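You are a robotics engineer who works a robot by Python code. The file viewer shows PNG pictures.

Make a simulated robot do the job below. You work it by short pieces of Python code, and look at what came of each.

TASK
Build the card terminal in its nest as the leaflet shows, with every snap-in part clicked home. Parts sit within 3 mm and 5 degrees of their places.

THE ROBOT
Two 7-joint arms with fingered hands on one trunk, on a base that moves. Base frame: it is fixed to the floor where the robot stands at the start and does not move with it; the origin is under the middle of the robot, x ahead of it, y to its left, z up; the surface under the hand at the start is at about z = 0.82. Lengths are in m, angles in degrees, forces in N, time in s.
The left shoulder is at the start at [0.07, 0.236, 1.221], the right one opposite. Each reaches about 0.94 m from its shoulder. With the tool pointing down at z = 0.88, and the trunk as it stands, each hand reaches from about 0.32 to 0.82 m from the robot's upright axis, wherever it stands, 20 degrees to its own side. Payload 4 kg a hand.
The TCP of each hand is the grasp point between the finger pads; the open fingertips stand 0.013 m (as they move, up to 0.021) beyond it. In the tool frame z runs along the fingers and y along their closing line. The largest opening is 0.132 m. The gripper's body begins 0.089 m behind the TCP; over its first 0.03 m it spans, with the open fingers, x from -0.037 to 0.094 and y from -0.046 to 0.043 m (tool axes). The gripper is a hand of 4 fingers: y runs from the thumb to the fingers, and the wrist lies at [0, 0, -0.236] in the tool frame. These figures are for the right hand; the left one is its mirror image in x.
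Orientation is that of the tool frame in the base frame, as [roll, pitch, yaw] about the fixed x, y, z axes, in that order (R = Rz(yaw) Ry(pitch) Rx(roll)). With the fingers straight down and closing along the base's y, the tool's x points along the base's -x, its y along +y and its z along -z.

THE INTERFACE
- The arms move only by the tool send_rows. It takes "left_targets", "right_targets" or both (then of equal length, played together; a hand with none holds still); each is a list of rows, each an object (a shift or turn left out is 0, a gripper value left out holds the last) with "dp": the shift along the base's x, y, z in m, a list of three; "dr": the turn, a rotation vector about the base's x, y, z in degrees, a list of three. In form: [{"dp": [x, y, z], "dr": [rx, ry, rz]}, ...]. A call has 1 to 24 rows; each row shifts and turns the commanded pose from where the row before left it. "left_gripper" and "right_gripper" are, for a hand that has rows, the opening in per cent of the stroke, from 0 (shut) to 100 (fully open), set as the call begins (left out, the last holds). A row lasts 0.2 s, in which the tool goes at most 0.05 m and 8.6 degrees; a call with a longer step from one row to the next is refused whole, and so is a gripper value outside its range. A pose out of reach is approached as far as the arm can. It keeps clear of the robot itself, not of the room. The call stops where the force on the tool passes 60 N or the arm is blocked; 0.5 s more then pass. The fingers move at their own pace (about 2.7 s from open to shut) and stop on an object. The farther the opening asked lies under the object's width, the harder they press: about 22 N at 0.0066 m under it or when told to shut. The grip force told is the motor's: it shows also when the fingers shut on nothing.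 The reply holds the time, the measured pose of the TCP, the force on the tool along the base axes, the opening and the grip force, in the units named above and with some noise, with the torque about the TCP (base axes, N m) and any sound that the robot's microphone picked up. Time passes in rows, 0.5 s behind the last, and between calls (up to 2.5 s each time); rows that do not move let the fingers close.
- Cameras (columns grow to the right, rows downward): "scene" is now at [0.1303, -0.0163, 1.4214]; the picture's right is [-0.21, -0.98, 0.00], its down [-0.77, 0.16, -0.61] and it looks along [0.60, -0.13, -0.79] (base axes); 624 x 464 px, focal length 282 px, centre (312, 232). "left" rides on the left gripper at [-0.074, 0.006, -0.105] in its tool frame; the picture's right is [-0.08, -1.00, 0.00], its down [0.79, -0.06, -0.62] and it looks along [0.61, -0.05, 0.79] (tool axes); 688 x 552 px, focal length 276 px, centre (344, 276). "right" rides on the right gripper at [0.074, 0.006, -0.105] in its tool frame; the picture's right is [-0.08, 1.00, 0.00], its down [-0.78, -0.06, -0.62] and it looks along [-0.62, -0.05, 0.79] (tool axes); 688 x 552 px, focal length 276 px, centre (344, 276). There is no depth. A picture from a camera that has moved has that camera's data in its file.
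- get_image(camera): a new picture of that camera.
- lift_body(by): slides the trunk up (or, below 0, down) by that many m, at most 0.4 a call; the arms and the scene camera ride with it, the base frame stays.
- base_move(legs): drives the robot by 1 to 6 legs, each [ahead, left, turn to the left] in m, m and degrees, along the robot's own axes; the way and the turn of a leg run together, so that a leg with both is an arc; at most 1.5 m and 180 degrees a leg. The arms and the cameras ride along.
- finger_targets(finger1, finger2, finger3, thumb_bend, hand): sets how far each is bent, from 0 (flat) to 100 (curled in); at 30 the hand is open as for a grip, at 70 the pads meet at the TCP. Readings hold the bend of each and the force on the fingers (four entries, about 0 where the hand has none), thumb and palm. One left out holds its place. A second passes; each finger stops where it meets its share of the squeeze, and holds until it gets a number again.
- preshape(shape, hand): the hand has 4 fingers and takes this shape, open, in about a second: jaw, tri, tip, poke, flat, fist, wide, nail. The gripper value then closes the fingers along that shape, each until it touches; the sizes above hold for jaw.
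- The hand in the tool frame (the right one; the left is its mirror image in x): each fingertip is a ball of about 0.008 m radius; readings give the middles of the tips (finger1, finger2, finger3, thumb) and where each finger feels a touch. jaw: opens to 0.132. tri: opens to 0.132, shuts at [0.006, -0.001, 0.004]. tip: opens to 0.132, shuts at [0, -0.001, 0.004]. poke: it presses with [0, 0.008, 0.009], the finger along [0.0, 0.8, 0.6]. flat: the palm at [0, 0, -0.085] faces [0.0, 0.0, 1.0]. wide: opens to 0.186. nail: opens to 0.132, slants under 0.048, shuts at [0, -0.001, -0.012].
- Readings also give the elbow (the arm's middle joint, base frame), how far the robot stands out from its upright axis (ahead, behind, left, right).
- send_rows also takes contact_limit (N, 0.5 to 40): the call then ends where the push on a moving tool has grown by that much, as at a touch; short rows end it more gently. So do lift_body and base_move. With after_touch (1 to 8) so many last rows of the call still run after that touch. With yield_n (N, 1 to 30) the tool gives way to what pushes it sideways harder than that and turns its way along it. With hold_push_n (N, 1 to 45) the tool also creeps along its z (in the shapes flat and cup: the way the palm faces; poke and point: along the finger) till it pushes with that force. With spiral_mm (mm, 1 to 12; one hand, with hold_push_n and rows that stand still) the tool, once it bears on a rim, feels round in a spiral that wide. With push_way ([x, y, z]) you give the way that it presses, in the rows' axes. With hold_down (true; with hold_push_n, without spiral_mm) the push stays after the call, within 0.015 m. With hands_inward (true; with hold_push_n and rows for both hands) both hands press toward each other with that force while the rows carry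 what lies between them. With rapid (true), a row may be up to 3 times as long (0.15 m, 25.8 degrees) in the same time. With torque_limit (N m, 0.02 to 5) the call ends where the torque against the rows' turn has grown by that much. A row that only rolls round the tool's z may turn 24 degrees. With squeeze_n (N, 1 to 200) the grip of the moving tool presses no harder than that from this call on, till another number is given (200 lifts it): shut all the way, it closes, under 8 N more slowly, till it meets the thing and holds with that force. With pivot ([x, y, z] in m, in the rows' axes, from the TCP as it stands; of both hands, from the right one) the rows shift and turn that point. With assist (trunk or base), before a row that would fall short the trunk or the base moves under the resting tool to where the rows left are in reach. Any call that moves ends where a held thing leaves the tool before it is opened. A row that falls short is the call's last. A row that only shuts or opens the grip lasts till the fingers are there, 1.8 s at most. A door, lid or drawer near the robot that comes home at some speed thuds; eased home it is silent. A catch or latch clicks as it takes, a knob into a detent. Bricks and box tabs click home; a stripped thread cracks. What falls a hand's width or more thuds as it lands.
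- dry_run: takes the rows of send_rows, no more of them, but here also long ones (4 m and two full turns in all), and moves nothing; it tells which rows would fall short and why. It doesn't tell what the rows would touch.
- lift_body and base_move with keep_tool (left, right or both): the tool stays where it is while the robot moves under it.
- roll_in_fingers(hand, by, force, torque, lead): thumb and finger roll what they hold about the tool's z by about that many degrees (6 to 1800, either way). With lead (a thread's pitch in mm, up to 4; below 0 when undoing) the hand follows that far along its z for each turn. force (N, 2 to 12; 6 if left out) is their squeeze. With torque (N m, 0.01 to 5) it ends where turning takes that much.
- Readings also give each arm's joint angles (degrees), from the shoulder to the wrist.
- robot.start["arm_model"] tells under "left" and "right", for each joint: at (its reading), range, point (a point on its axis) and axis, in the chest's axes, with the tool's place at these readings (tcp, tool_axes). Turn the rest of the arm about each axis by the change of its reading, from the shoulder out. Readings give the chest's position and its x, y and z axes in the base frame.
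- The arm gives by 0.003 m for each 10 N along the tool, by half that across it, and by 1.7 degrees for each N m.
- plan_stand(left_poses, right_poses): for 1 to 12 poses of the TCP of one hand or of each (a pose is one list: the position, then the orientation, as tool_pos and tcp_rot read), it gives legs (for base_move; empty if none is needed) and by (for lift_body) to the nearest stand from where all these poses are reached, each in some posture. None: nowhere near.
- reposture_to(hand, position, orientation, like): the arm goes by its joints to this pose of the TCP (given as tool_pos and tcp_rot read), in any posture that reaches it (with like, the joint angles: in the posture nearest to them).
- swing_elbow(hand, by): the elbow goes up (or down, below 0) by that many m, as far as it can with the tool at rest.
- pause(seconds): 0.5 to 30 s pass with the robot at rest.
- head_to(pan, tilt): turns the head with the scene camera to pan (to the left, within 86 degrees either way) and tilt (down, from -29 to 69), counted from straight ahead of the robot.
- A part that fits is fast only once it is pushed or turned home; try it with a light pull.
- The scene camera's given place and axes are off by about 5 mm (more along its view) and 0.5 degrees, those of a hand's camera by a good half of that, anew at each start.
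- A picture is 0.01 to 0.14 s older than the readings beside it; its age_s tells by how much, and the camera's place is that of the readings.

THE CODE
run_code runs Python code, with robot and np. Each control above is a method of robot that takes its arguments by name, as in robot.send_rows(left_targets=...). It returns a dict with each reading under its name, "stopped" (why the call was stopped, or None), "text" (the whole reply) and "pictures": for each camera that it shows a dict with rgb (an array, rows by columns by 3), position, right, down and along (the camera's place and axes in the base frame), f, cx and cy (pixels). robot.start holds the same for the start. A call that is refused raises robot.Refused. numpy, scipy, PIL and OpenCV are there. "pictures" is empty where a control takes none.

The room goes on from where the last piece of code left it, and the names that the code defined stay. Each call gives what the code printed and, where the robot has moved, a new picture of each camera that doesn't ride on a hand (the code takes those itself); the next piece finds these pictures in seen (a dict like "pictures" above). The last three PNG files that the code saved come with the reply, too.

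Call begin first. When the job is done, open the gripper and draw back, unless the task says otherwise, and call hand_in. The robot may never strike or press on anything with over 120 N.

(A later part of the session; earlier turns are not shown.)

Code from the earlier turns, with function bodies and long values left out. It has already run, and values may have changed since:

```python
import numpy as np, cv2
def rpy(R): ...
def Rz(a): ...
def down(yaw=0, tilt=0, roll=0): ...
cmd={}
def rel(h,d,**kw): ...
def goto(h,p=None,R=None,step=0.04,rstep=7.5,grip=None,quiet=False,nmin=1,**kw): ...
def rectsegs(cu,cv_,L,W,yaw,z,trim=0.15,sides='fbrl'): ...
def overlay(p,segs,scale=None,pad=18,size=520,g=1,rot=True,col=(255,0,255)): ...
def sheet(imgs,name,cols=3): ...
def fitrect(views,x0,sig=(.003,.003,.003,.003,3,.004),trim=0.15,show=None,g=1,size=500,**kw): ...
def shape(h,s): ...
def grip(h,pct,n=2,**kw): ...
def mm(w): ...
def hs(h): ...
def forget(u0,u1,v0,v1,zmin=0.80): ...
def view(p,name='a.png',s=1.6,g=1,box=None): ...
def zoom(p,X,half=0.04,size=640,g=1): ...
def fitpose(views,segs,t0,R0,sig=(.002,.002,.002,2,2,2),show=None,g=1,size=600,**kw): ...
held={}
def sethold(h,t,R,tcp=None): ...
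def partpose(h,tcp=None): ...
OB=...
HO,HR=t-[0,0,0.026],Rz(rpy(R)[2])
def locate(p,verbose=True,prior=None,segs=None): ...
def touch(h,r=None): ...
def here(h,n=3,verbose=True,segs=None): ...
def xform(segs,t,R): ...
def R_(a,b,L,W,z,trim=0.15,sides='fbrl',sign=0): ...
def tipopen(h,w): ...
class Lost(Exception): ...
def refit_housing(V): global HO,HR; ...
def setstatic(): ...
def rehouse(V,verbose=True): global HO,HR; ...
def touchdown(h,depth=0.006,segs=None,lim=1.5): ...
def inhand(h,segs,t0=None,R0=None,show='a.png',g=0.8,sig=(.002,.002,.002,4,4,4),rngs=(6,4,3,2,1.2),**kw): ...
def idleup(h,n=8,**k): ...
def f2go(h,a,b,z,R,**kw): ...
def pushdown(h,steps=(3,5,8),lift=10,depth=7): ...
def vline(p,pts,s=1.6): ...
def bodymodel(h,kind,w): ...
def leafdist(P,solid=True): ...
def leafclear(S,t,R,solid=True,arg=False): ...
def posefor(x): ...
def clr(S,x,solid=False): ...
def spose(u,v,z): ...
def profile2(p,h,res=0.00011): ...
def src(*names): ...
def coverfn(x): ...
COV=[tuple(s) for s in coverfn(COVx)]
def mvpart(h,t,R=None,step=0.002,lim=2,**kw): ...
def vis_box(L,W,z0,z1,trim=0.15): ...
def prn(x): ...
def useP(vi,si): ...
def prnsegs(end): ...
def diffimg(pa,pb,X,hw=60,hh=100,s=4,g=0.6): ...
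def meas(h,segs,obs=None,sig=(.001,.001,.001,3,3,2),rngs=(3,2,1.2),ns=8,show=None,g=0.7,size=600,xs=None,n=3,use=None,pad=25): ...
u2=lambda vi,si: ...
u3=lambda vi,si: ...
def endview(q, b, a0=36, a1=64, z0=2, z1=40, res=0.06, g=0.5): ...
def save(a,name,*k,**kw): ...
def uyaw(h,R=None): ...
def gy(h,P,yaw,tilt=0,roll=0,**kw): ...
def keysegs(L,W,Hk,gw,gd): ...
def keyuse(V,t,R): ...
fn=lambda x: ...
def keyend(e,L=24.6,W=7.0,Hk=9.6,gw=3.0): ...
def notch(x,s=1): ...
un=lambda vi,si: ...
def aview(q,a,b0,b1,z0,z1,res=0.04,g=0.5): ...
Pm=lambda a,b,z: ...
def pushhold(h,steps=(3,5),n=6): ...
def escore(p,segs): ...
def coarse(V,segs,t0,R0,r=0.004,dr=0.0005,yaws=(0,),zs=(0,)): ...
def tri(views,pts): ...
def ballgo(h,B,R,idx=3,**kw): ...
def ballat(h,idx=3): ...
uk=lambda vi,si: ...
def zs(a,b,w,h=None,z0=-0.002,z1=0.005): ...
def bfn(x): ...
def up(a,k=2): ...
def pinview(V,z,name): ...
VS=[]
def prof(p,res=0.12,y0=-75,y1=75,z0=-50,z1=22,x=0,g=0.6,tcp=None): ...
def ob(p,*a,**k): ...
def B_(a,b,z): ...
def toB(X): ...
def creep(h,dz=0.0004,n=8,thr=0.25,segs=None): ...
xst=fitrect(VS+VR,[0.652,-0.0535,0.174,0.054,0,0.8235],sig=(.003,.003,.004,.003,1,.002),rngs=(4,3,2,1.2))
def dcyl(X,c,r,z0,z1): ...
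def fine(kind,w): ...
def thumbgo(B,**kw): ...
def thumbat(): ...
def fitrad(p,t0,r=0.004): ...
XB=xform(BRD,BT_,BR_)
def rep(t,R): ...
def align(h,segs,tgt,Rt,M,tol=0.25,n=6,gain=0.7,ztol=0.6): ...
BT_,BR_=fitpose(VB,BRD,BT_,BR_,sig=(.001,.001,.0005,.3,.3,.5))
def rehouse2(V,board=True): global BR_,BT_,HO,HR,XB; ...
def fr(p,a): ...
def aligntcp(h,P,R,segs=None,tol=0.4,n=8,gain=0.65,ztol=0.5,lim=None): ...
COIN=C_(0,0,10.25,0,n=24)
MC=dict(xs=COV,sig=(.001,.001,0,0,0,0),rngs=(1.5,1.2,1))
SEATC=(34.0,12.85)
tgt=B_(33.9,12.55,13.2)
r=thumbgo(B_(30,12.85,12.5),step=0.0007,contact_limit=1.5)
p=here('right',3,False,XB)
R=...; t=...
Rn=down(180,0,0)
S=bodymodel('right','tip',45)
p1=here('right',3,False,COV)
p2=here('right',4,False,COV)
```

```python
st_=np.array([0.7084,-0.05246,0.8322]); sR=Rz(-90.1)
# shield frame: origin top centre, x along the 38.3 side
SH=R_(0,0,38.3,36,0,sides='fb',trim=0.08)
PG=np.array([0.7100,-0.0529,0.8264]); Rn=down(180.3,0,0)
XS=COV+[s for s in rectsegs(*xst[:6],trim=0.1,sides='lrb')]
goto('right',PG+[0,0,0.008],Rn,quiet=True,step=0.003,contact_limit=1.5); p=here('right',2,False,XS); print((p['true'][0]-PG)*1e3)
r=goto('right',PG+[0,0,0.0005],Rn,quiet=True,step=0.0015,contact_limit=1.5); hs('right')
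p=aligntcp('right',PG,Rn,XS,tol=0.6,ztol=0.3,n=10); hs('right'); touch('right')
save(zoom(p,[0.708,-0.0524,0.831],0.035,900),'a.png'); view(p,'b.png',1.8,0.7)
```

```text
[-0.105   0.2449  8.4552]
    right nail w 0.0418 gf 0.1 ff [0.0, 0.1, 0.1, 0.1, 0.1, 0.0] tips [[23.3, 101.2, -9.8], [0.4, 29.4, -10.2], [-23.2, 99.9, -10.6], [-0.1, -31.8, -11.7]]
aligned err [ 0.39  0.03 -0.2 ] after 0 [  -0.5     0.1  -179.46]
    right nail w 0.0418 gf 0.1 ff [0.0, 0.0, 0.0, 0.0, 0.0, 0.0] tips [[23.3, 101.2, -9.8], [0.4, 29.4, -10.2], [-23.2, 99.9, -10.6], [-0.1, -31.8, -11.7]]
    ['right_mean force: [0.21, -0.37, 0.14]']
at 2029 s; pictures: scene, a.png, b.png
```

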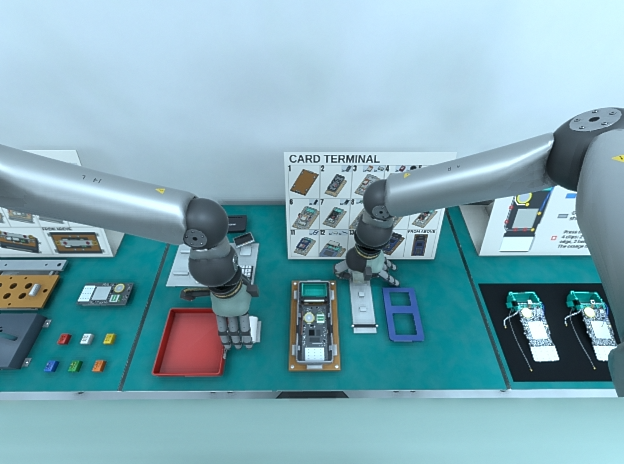

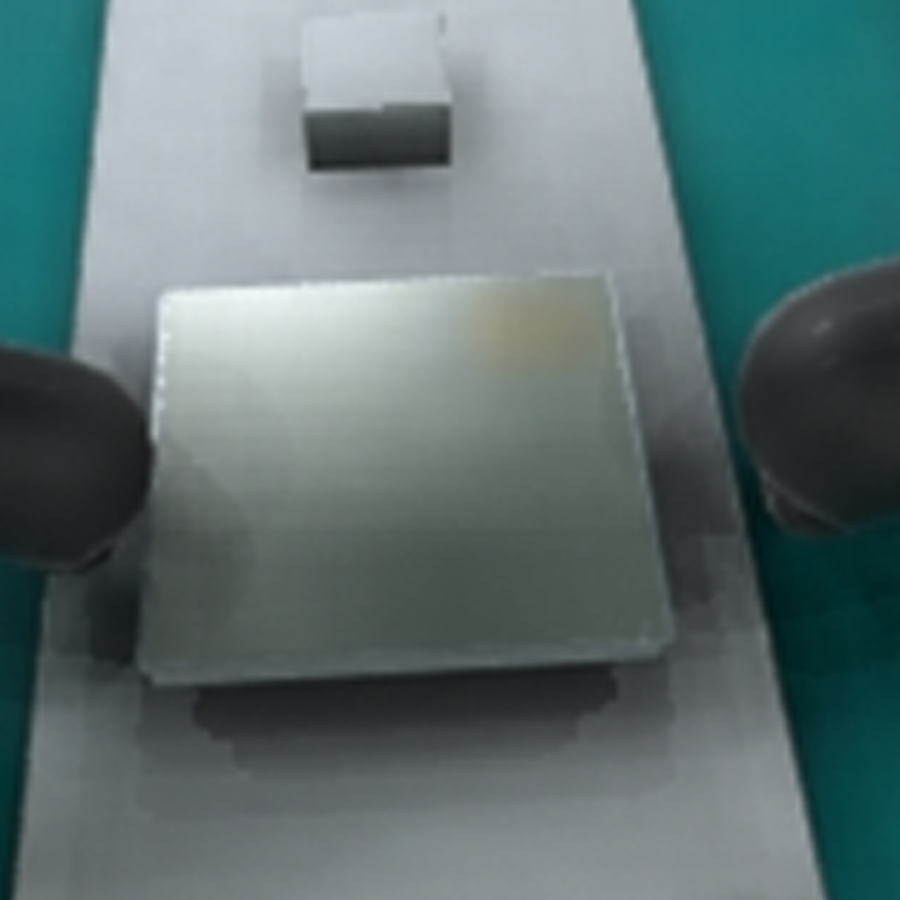

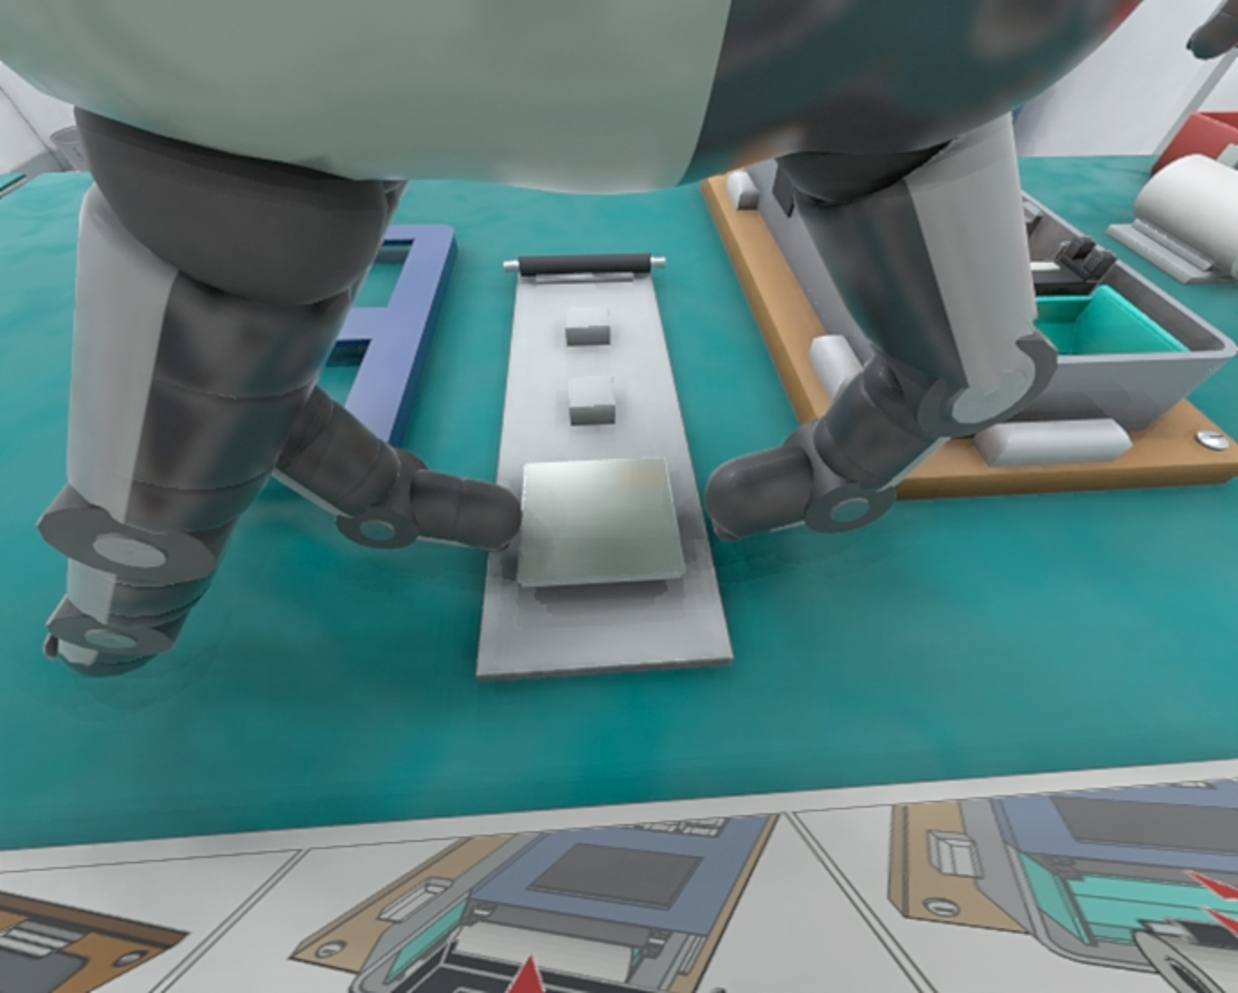

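```python
allS=XS+rectsegs(0.7084,-0.05246,0.036,0.0383,0,0.832)
sheet([overlay(q,allS[-7:],size=900) for q in (p1,p)],'a.png')
for q in (p1,p2,p): print(q['tcp'][0],q['true'][0],q['nin'])
```

```text
[ 0.7089 -0.052   0.8751] [ 0.7081 -0.0527  0.8744] 76
[ 0.7095 -0.0535  0.8456] [ 0.7095 -0.0524  0.8449] 40
[ 0.7111 -0.0535  0.826 ] [ 0.7104 -0.0529  0.8262] 24
at 2029 s; pictures: a.png
```

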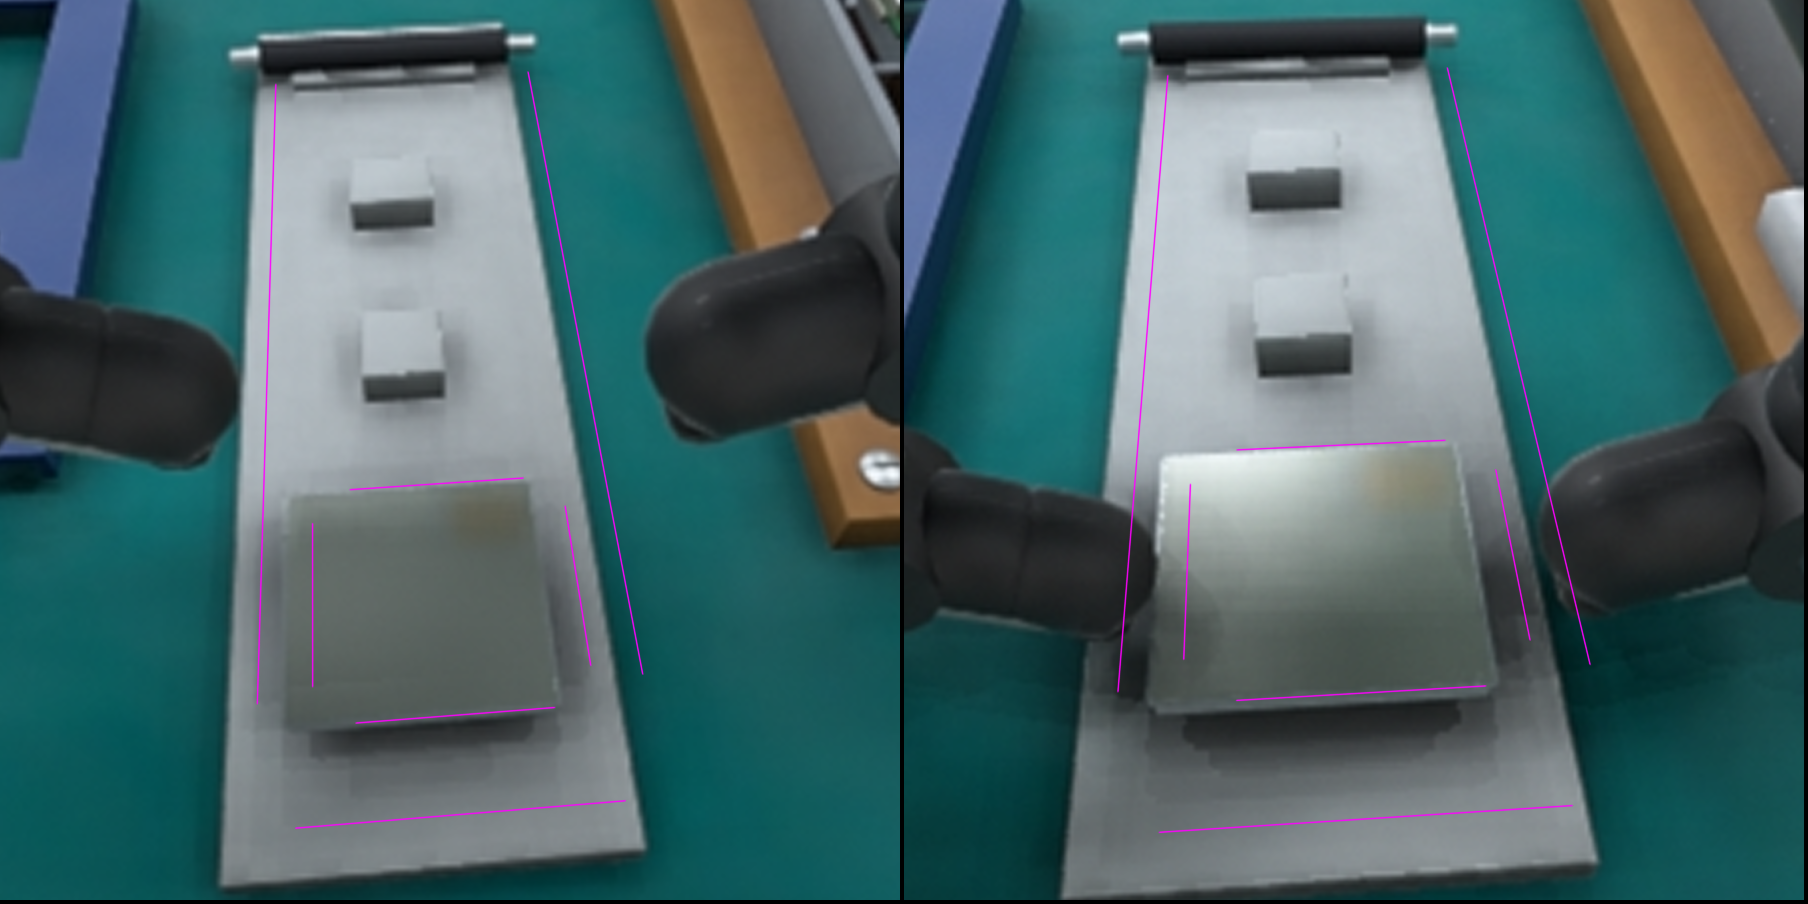

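```python
for q in (p1,p2,p): locate(q,True,segs=COV)
cmd['right']=(p['true'][0].copy(),p['true'][1].copy())
SH=R_(0,0,38.3,36,0,sides='fb',trim=0.08)+R_(0,0,38.3,36,0,sides='r',trim=0.08)+R_(0,0,38.3,36,-1.5,sides='l',trim=0.08)
print([ (s[0]*1e3,s[1]*1e3) for s in xform(SH,np.zeros(3),Rz(-90))])
t,R=coarse([p1,p2,p],SH,st_+[0,-0.004,0],sR,r=0.002,yaws=(-2,-1,0,1)); st_,sR=fitpose([p1,p2,p],SH,t,R,sig=(.001,.001,.0005,0,0,1),rngs=(1.5,1.2,1),show='a.png')
xst=fitrect([p1,p2,p],[0.652,-0.0555,0.176,0.056,-0.8,0.8229],sig=(.003,.003,.003,0,2,0),rngs=(4,3,2,1.2),show='b.png')
```

```text
right loc: pts 40/73 edges 72 corr [-0.9 -0.7 -0.7] sd [0.04 0.05 0.08] tcp [ 0.7081 -0.0527  0.8744] [  -0.05    0.28 -179.94]
right loc: pts 17/39 edges 46 corr [-0.1  1.2 -0.7] sd [0.04 0.05 0.08] tcp [ 0.7095 -0.0524  0.8449] [   0.1     0.04 -179.9 ]
right loc: pts 4/19 edges 39 corr [-0.7  0.7  0.2] sd [0.07 0.07 0.11] tcp [ 0.7104 -0.0529  0.8262] [  -0.5     0.1  -179.46]
[(array([-15.12,  19.15,   0.  ]), array([15.12, 19.15,  0.  ])), (array([-15.12, -19.15,   0.  ]), array([ 15.12, -19.15,   0.  ])), (array([-18.   ,  16.086,   0.   ]), array([-18.   , -16.086,   0.   ])), (array([18.   , 16.086, -1.5  ]), array([ 18.   , -16.086,  -1.5  ]))]
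pose [ 0.7082 -0.0566  0.8309] [  0.     0.   -90.32] moved [-0.72 -0.11 -1.31] [ 0.    0.   -0.22]
fit [ 0.6524  -0.05658  0.1735   0.056    0.07203  0.8229 ] sd [0.00014 0.00003 0.00028 0.      0.05726 0.     ] med|r| 0.12 n=73
at 2029 s; pictures: a.png, b.png
```

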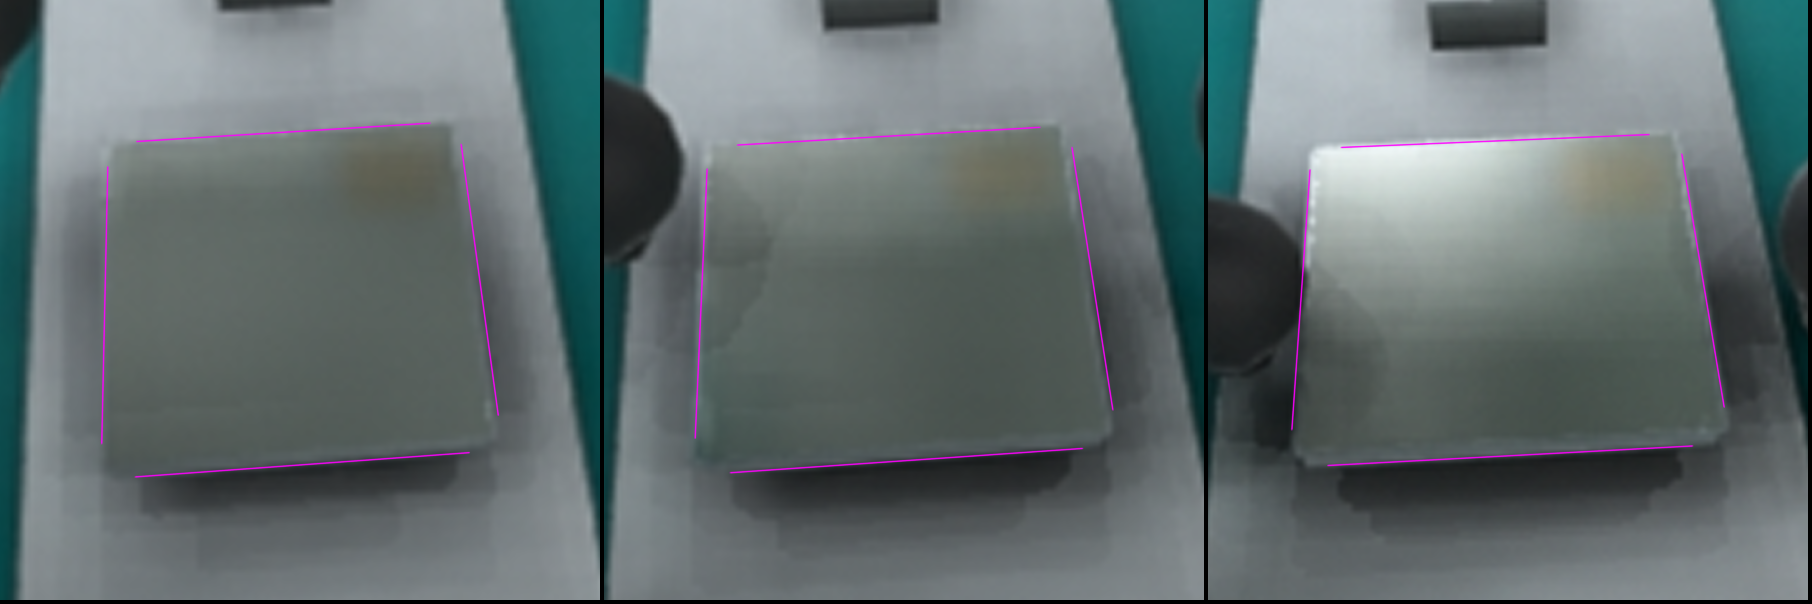

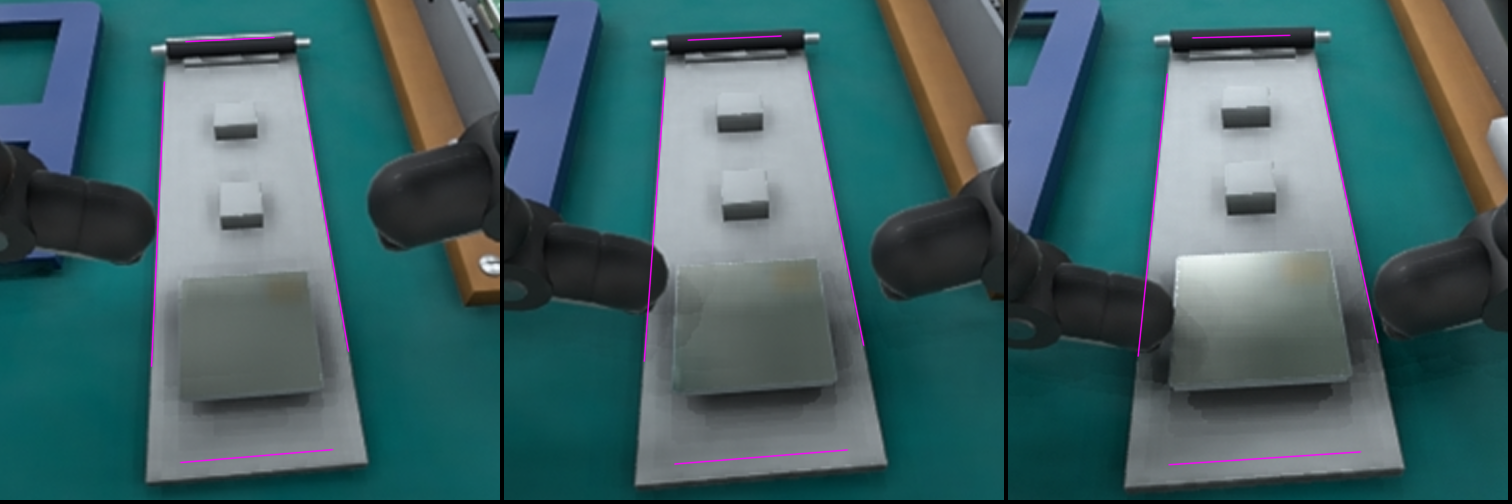

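```python
forget(0.555,0.75,-0.09,-0.018)
XS=COV+rectsegs(*xst[:6],trim=0.1,sides='lr')
PG=np.array([0.7098,-0.0568,0.8256]); Rn=down(179.9,0,0)
p=aligntcp('right',PG,Rn,XS,tol=0.6,ztol=0.3,n=10); hs('right')
r=grip('right',mm(26),8,squeeze_n=4); hs('right'); touch('right',r)
p=here('right',3,False,XS); hs('right'); touch('right'); print((p['true'][0]-PG)*1e3)
save(zoom(p,st_,0.035,900),'a.png')
t,R=fitpose([p],SH,st_,sR,sig=(.001,.001,0,0,0,1),rngs=(2,1.5,1.2,1)); sethold('right',t,R); print(held['right'][0]*1e3)
```

```text
aligned err [-0.11  0.01 -0.19] after 3 [  0.1   -0.01 179.55]
    right nail w 0.0418 gf 0.0 ff [0.0, 0.1, 0.0, 0.0, 0.1, 0.0] tips [[23.3, 101.2, -9.8], [0.4, 29.4, -10.2], [-23.2, 99.9, -10.6], [-0.1, -31.8, -11.7]]
    right nail w 0.0242 gf 0.7 ff [0.0, 1.8, 0.0, 0.0, 0.5, 0.1] tips [[24.1, 94.2, -4.9], [-0.5, 18.5, -11.9], [-23.3, 96.9, -7.0], [-0.3, -21.8, -13.1]]
    ['right_mean force: [0.05, 0.04, 1.89]', 'right_touch: [-, [-0.0009, 0.0175, -0.0054], -, [0.0001, -0.0186, -0.0055]]']
    right nail w 0.0243 gf 0.6 ff [0.0, 1.9, 0.0, 0.1, 0.6, 0.0] tips [[23.0, 99.1, -9.2], [-0.5, 18.5, -11.9], [-23.3, 96.9, -7.0], [-0.3, -21.8, -13.1]]
    ['right_mean force: [0.53, 0.62, 2.19]', 'right_touch: [-, [0.0002, 0.0177, -0.0065], -, [0.0001, -0.0195, -0.0058]]']
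[0.0468 0.4266 0.8405]
pose [ 0.7079 -0.0564  0.8309] [  0.     0.   -90.47] moved [-0.29  0.21  0.  ] [ 0.    0.   -0.15]
[-1.9478  0.0251 -4.4528]
at 2036 s; pictures: scene, a.png
```

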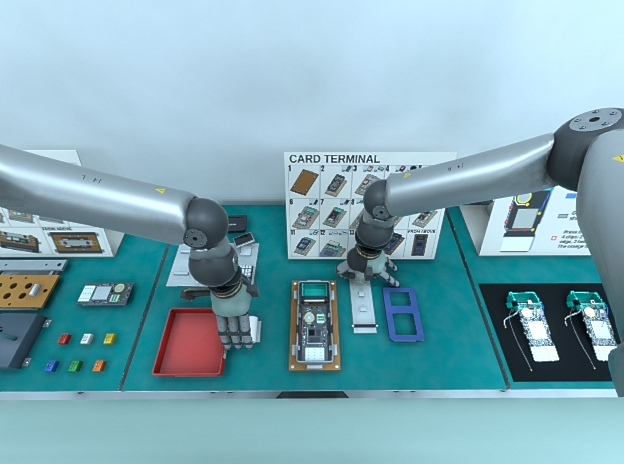

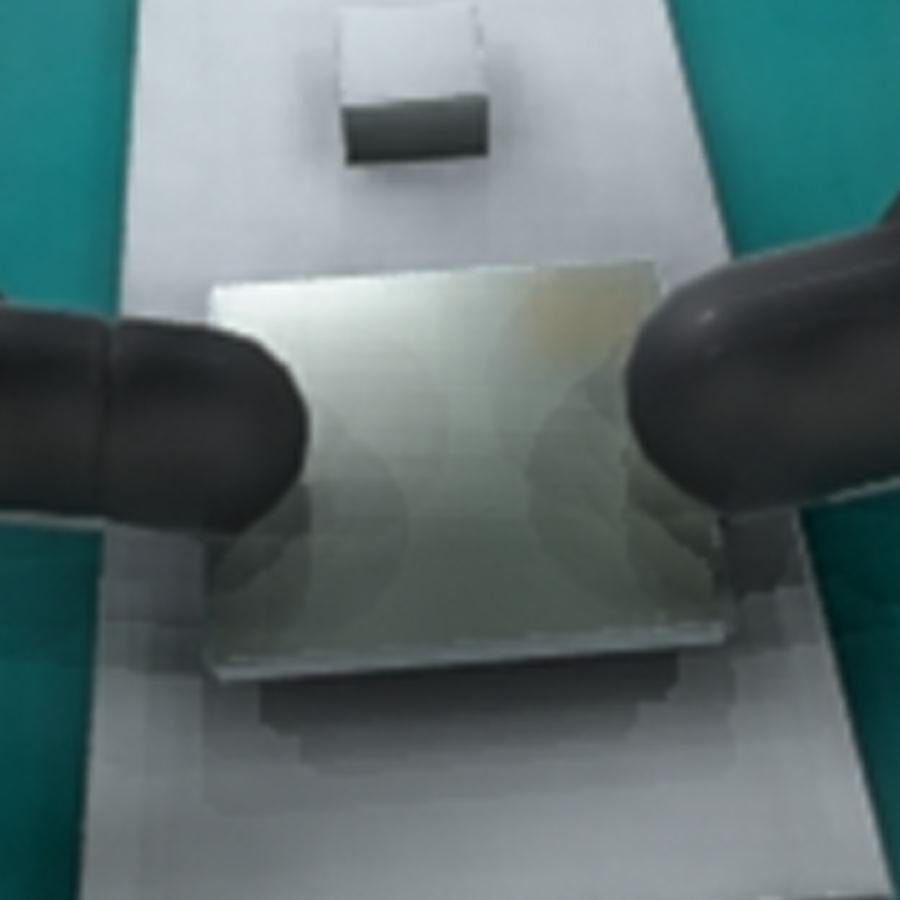

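```python
r=grip('right',mm(16),6,squeeze_n=3); hs('right'); touch('right',r)
p=here('right',3,False,XS); hs('right'); touch('right'); print((p['true'][0]-PG)*1e3)
save(zoom(p,st_,0.035,900),'a.png')
t,R=fitpose([p],SH,t,R,sig=(.001,.001,0,0,0,1),rngs=(2,1.5,1.2,1)); sethold('right',t,R); print(held['right'][0]*1e3)
```

```text
right nail w 0.0191 gf 3.1 ff [0.1, 2.4, 0.0, 0.0, 1.4, 0.1] tips [[22.9, 90.7, -4.0], [-0.1, 16.1, -11.1], [-22.9, 90.9, -4.0], [0.4, -20.0, -12.7]]
    ['right_mean force: [0.06, -0.13, 2.44]', 'right_touch: [-, [-0.0038, 0.0107, -0.0049], -, [0.001, -0.0147, -0.005]]']
    right nail w 0.0183 gf 3.3 ff [0.0, 3.1, 0.1, 0.1, 2.0, 0.1] tips [[22.9, 90.7, -4.0], [-0.1, 16.1, -11.1], [-22.6, 89.4, -1.9], [-0.1, -18.9, -13.3]]
    ['right_mean force: [-0.58, -0.61, 1.96]', 'right_touch: [-, [-0.0026, 0.0108, -0.0042], -, [0.0002, -0.0129, -0.0054]]']
[-0.1473 -0.3822  0.5871]
pose [ 0.7079 -0.0565  0.8309] [  0.     0.   -90.87] moved [-0.01 -0.09  0.  ] [ 0.   0.  -0.4]
[-1.7805 -0.7045 -4.704 ]
at 2039 s; pictures: scene, a.png
```

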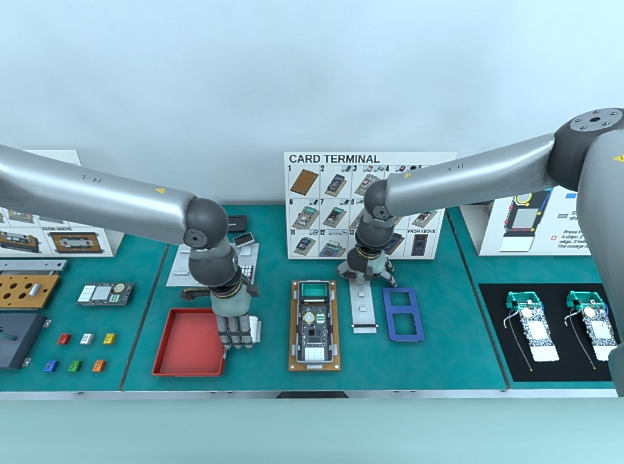

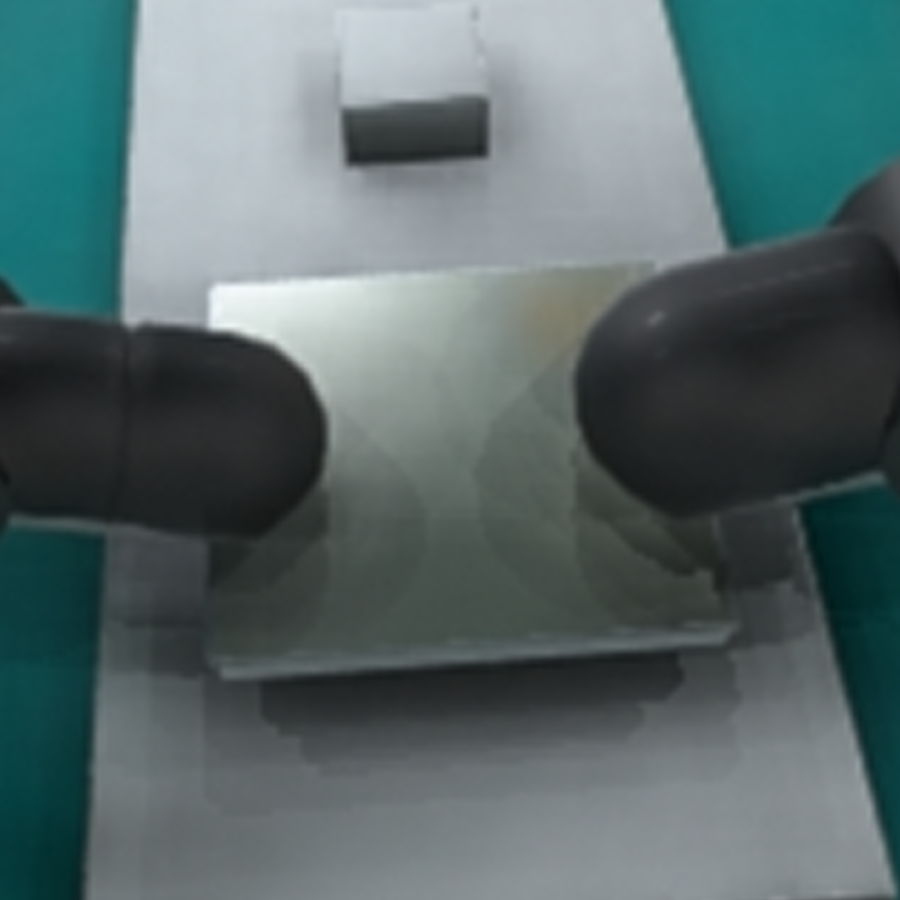

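```python
try:
    r=rel('right',[0,0,0.004],step=0.0007,quiet=True); hs('right'); touch('right',r)
except Lost as e: print(e)
p=here('right',3,False,XS); hs('right'); touch('right'); print((p['true'][0]-PG)*1e3)
save(zoom(p,st_,0.035,900),'a.png')
t1,R1=fitpose([p],SH,t,R,sig=(0.0002,.001,.003,2,2,1),rngs=(3,2,1.5,1.2,1),show='b.png')
```

```text
right nail w 0.018 gf 2.7 ff [0.0, 2.0, 0.1, 0.0, 1.7, 0.1] tips [[22.9, 90.7, -4.0], [-0.1, 16.1, -11.1], [-22.6, 89.4, -1.9], [-0.3, -20.6, -13.0]]
    ['right_touch: [-, [-0.0035, 0.0103, -0.0044], -, [0.0012, -0.0125, -0.0041]]']
    right nail w 0.018 gf 3.2 ff [0.0, 2.0, 0.1, 0.0, 1.7, 0.0] tips [[22.9, 90.7, -4.0], [-0.1, 16.1, -11.1], [-22.6, 89.4, -1.9], [-0.3, -20.6, -13.0]]
    ['right_mean force: [0.09, 0.13, -0.56]', 'right_touch: [-, [-0.0028, 0.0112, -0.0039], -, [0.0008, -0.0125, -0.0038]]']
[-0.1751  0.5905  4.2347]
pose [ 0.7079 -0.0555  0.8326] [ -1.32   3.04 -91.13] moved [-0.03  1.    1.71] [ 3.06  1.26 -0.22]
at 2041 s; pictures: scene, a.png, b.png
```

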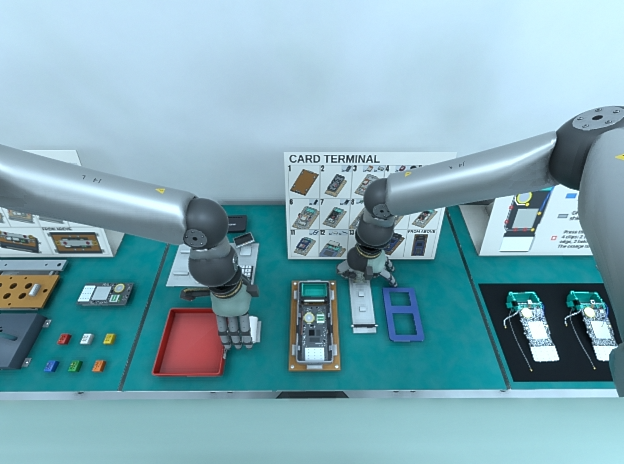

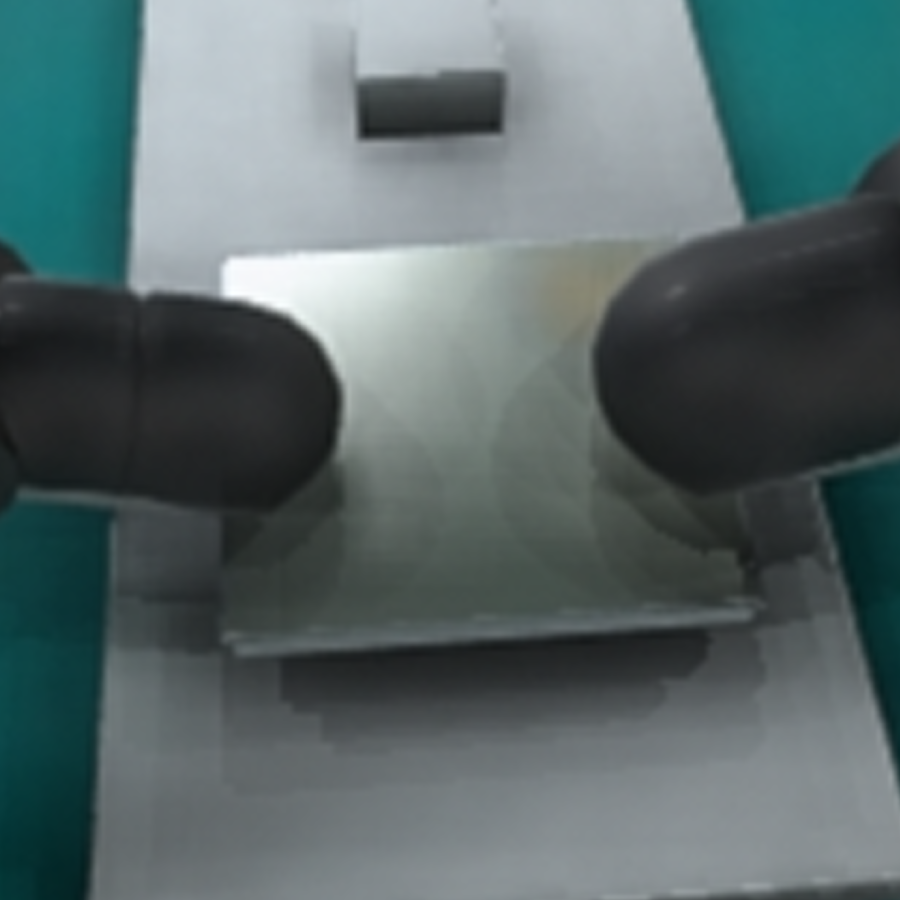

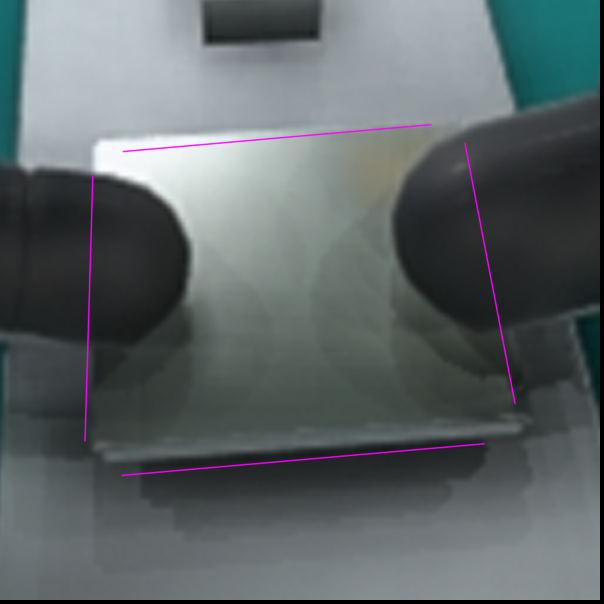

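```python
r=rel('right',[0,-0.0006,-0.0033],step=0.0007,quiet=True); hs('right'); touch('right',r)
p=here('right',3,False,COV); print((p['true'][0]-PG)*1e3)
r=grip('right',mm(27),6,squeeze_n=3); hs('right'); touch('right',r)
p=here('right',3,False,COV); hs('right'); touch('right'); print((p['true'][0]-PG)*1e3)
save(zoom(p,st_,0.035,900),'a.png')
t,R=fitpose([p],SH,st_,sR,sig=(.001,.001,0,0,0,1),rngs=(2,1.5,1.2,1),show='b.png'); sethold('right',t,R); print(held['right'][0]*1e3)
```

```text
right nail w 0.0165 gf 2.3 ff [0.1, 2.8, 0.0, 0.1, 2.9, 0.1] tips [[23.3, 93.6, -5.1], [0.4, 15.4, -9.7], [-23.2, 93.1, -5.1], [0.4, -19.2, -11.8]]
    ['right_touch: [-, [-0.002, 0.0115, -0.003], -, [0.0013, -0.0129, -0.0043]]']
[-0.2352  0.2524  1.371 ]
    right nail w 0.0262 gf 1.5 ff [0.1, 0.5, 0.0, 0.0, 1.2, 0.1] tips [[22.9, 92.4, -3.4], [0.0, 20.0, -11.5], [-22.7, 92.8, -3.4], [0.0, -21.4, -13.6]]
    ['right_mean force: [0.14, 0.11, 1.31]', 'right_touch: [-, [0.0003, 0.0177, -0.0052], -, [0.0, -0.0196, -0.0044]]']
    right nail w 0.0252 gf 0.9 ff [0.0, 1.1, 0.1, 0.1, 0.3, 0.0] tips [[23.1, 94.7, -6.2], [-0.1, 20.0, -10.5], [-23.1, 97.9, -7.8], [-0.4, -22.9, -12.7]]
    ['right_mean force: [0.09, -0.22, 1.42]', 'right_touch: [-, [0.0001, 0.0178, -0.0041], -, -]']
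[-0.2772 -0.1547  1.6531]
pose [ 0.7078 -0.0557  0.8309] [  0.     0.   -90.32] moved [-0.36  0.82  0.  ] [0.   0.   0.01]
[-1.717  -1.179  -3.6411]
at 2046 s; pictures: scene, a.png, b.png
```

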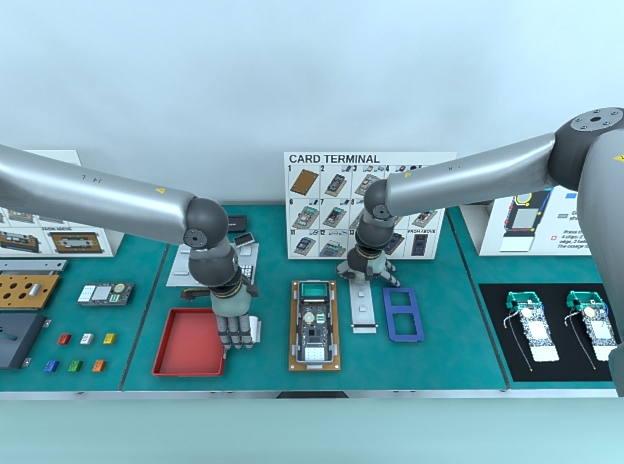

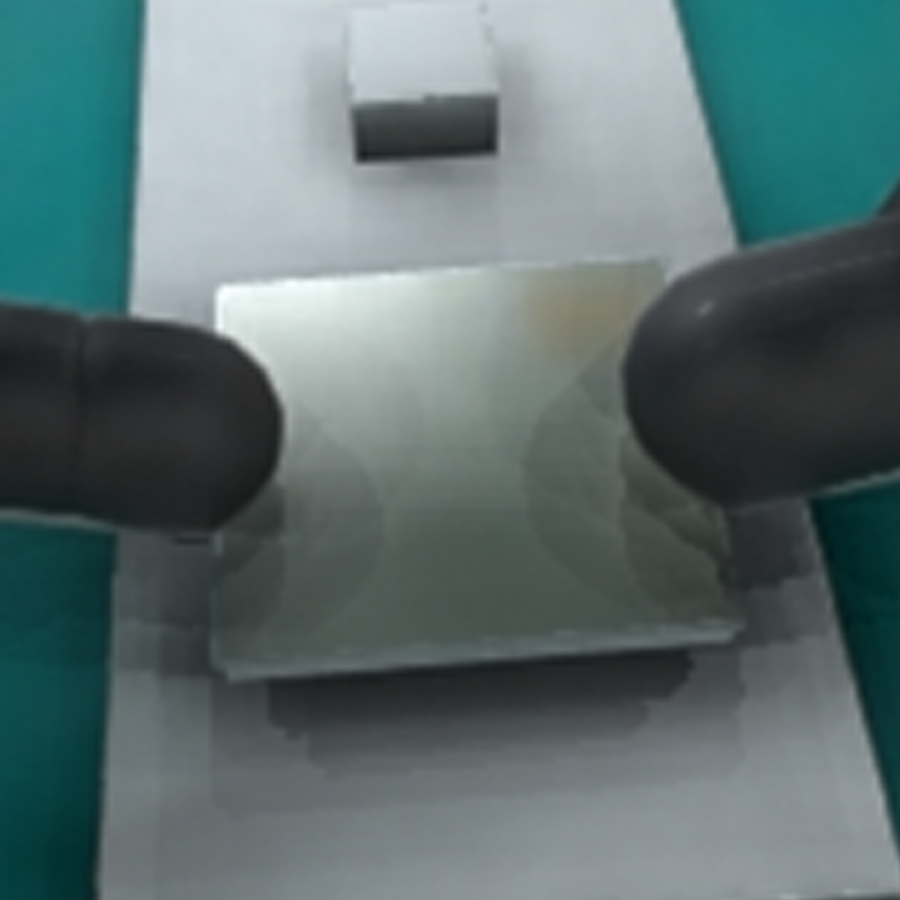

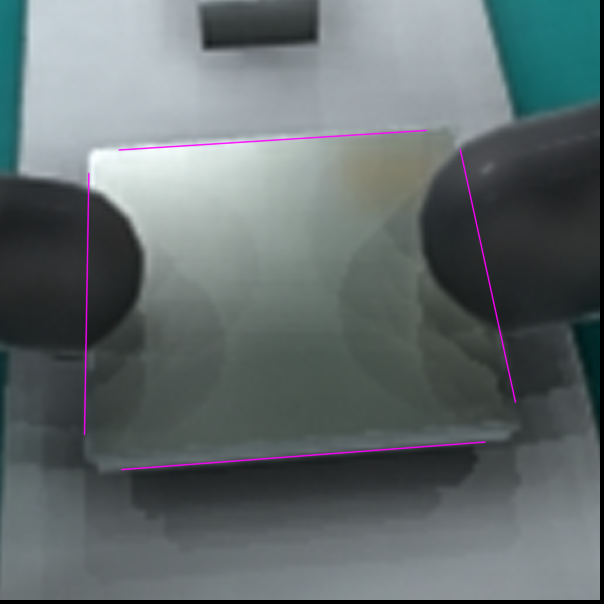

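```python
r=grip('right',mm(23),4,squeeze_n=3); hs('right'); touch('right',r)
p0=here('right',3,False,COV); t,R=fitpose([p0],SH,t,R,sig=(.001,.001,0,0,0,1),rngs=(2,1.5,1.2,1)); sethold('right',t,R); print(held['right'][0]*1e3)
try:
    r=rel('right',[0,0,0.005],step=0.0007,quiet=True); hs('right'); touch('right',r)
except Lost as e: print(e)
p=here('right',3,False,COV); hs('right'); touch('right'); print((p['true'][0]-PG)*1e3)
sheet([zoom(q,st_,0.04,900) for q in (p0,p)],'a.png')
t1,R1=partpose('right'); t1,R1=fitpose([p],SH,t1,R1,sig=(0.0003,.001,.002,2,2,1),rngs=(2,1.5,1.2,1),show='b.png')
```

```text
right nail w 0.0216 gf 0.8 ff [0.0, 0.4, 0.0, 0.0, 0.4, 0.0] tips [[23.0, 96.2, -7.2], [-0.5, 18.3, -11.8], [-23.2, 94.5, -5.0], [0.2, -19.1, -12.6]]
    ['right_mean force: [0.33, -0.1, 1.43]', 'right_touch: [-, [0.0001, 0.0183, -0.006], -, [-0.0006, -0.0191, -0.0061]]']
pose [ 0.7079 -0.0559  0.8309] [  0.    0.  -90.3] moved [ 0.1  -0.11  0.  ] [0.   0.   0.02]
[-1.6334 -0.897  -3.9165]
   >> stopped in row 6 (right hand): the held thing left the tool; the commanded pose is now the measured one
stopped in row 6 (right hand): the held thing left the tool; the commanded pose is now the measured one
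    right nail w 0.0222 gf 0.2 ff [0.0, 0.0, 0.0, 0.0, 0.0, 0.1] tips [[22.7, 99.5, -9.2], [-0.2, 19.0, -11.4], [-23.3, 101.8, -12.0], [0.2, -20.6, -13.2]]
    ['right_mean force: [-0.11, 0.15, -0.25]']
[-0.1064 -0.4756  2.919 ]
pose [ 0.7081 -0.0562  0.8318] [ -0.39  -0.39 -90.79] moved [ 0.03  0.17 -0.59] [-0.4  0.4 -0.5]
at 2049 s; pictures: scene, a.png, b.png
```

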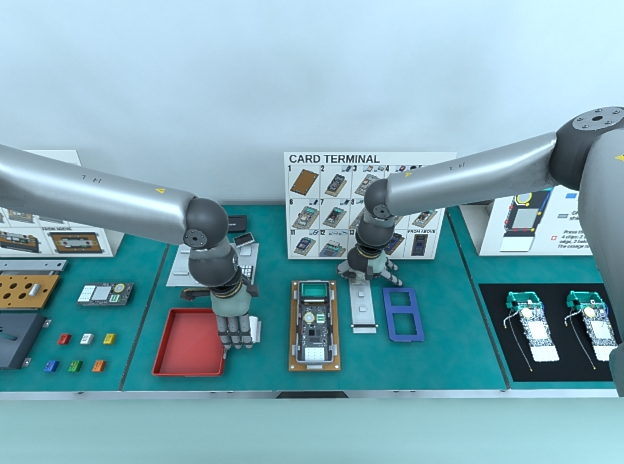

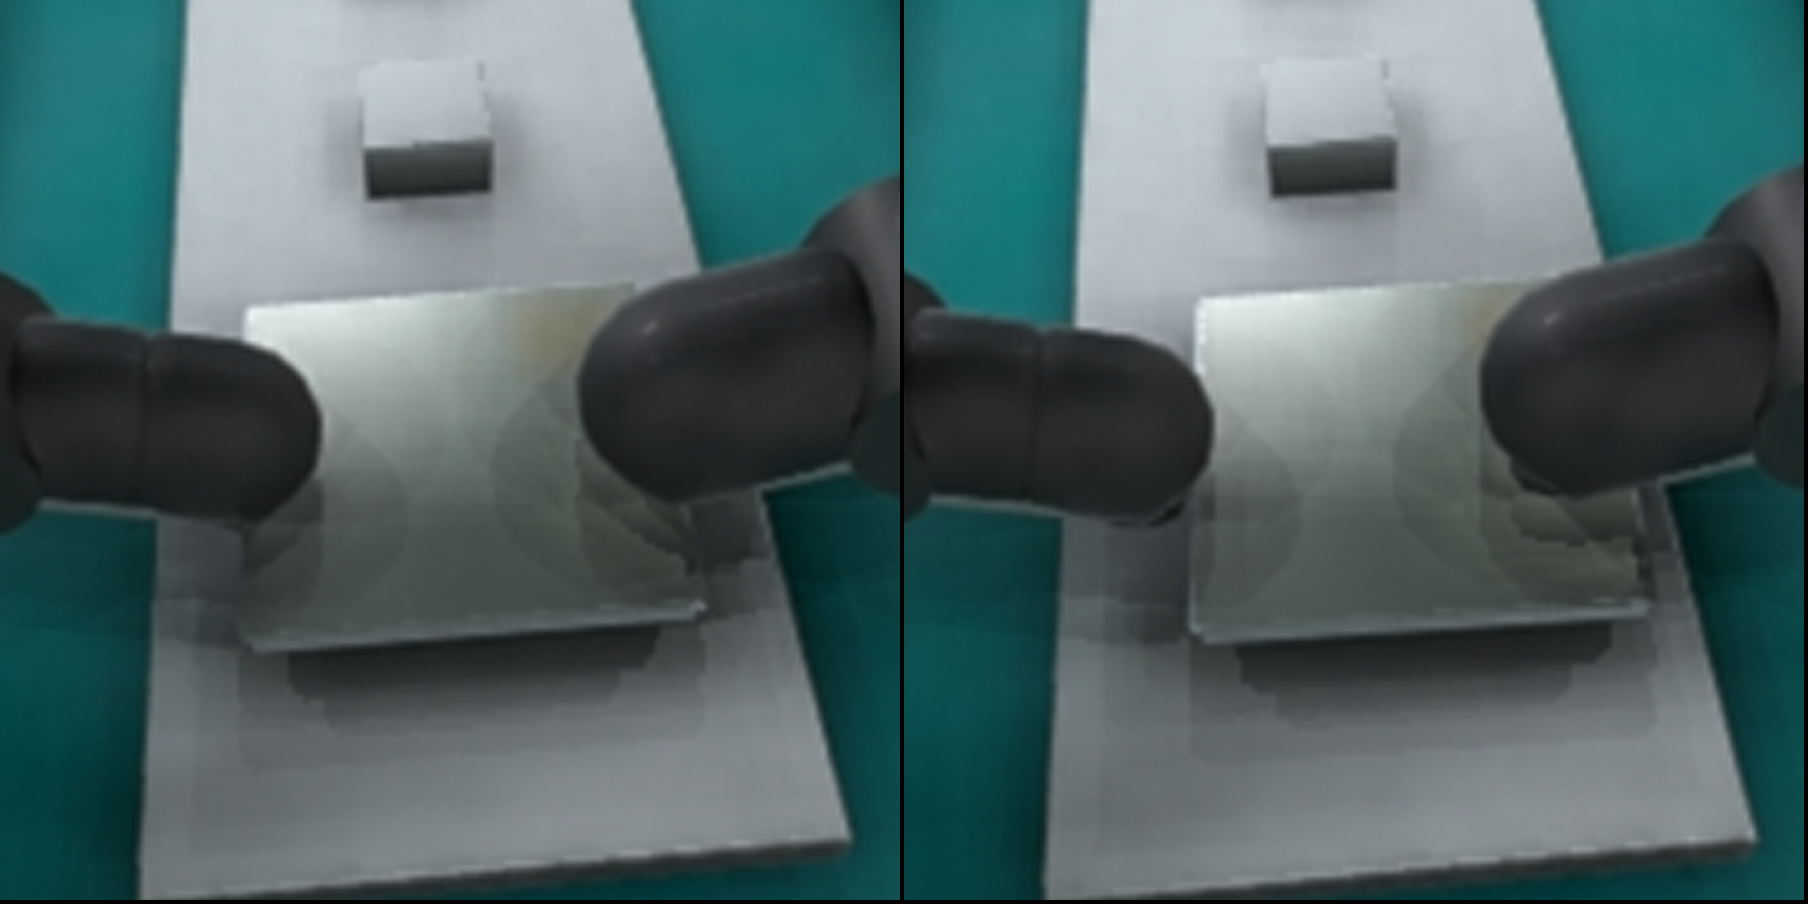

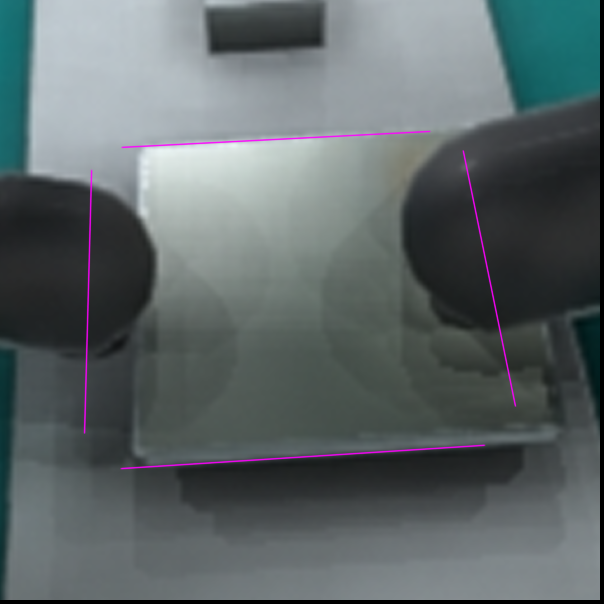

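```python
rel('right',[0,0.002,0.004],step=0.001,quiet=True)
grip('right',mm(44),10,squeeze_n=3); hs('right')
p=here('right',3,False,COV)
SH=R_(0,0,38.2,36,-0.2,sides='fb',trim=0.08)+R_(0,0,38.2,36,-0.1,sides='r',trim=0.08)+R_(0,0,38.2,34.5,-2.0,sides='l',trim=0.08)
t,R=coarse([p],SH,np.array([0.708,-0.0515,0.8322]),sR,r=0.003,yaws=(-2,-1,0,1)); st_,sR=fitpose([p],SH,t,R,sig=(.001,.001,0,0,0,1),rngs=(1.5,1.2,1),show='a.png')
xst=fitrect([p],[0.654,-0.056,0.178,0.056,0,0.8229],sig=(0,.003,0,0,2,0),rngs=(4,3,2,1.2))
XS=COV+rectsegs(*xst[:6],trim=0.1,sides='lr')
PG=np.array([st_[0]+0.001,st_[1]-0.0003,0.8273]); Rn=down(rpy(sR)[2]+270,0,0)
goto('right',PG+[0,0,0.003],Rn,quiet=True,step=0.002,contact_limit=1.5)
p=aligntcp('right',PG,Rn,XS,tol=0.6,ztol=0.2,n=12); hs('right'); save(zoom(p,st_,0.035,900),'b.png')
```

```text
right nail w 0.0427 gf 0.2 ff [0.0, 0.1, 0.0, 0.0, 0.2, 0.0] tips [[23.3, 102.9, -11.5], [0.3, 29.6, -11.1], [-23.3, 101.8, -12.0], [1.0, -32.4, -12.2]]
pose [ 0.7059 -0.0484  0.8322] [  0.     0.   -89.01] moved [-0.09  0.13  0.  ] [0.   0.   0.31]
fit [ 0.654   -0.05551  0.178    0.056    0.07873  0.8229 ] sd [0.      0.00006 0.      0.      0.10695 0.     ] med|r| 0.16 n=30
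aligned err [ 0.21  0.3  -0.12] after 6 [  -0.31    0.2  -178.98]
    right nail w 0.0468 gf 0.1 ff [0.0, 0.1, 0.0, 0.0, 3.9, 0.0] tips [[23.3, 102.9, -11.5], [0.3, 29.6, -11.1], [-23.3, 101.8, -12.0], [-0.2, -32.9, -12.3]]
at 2062 s; pictures: scene, a.png, b.png
```

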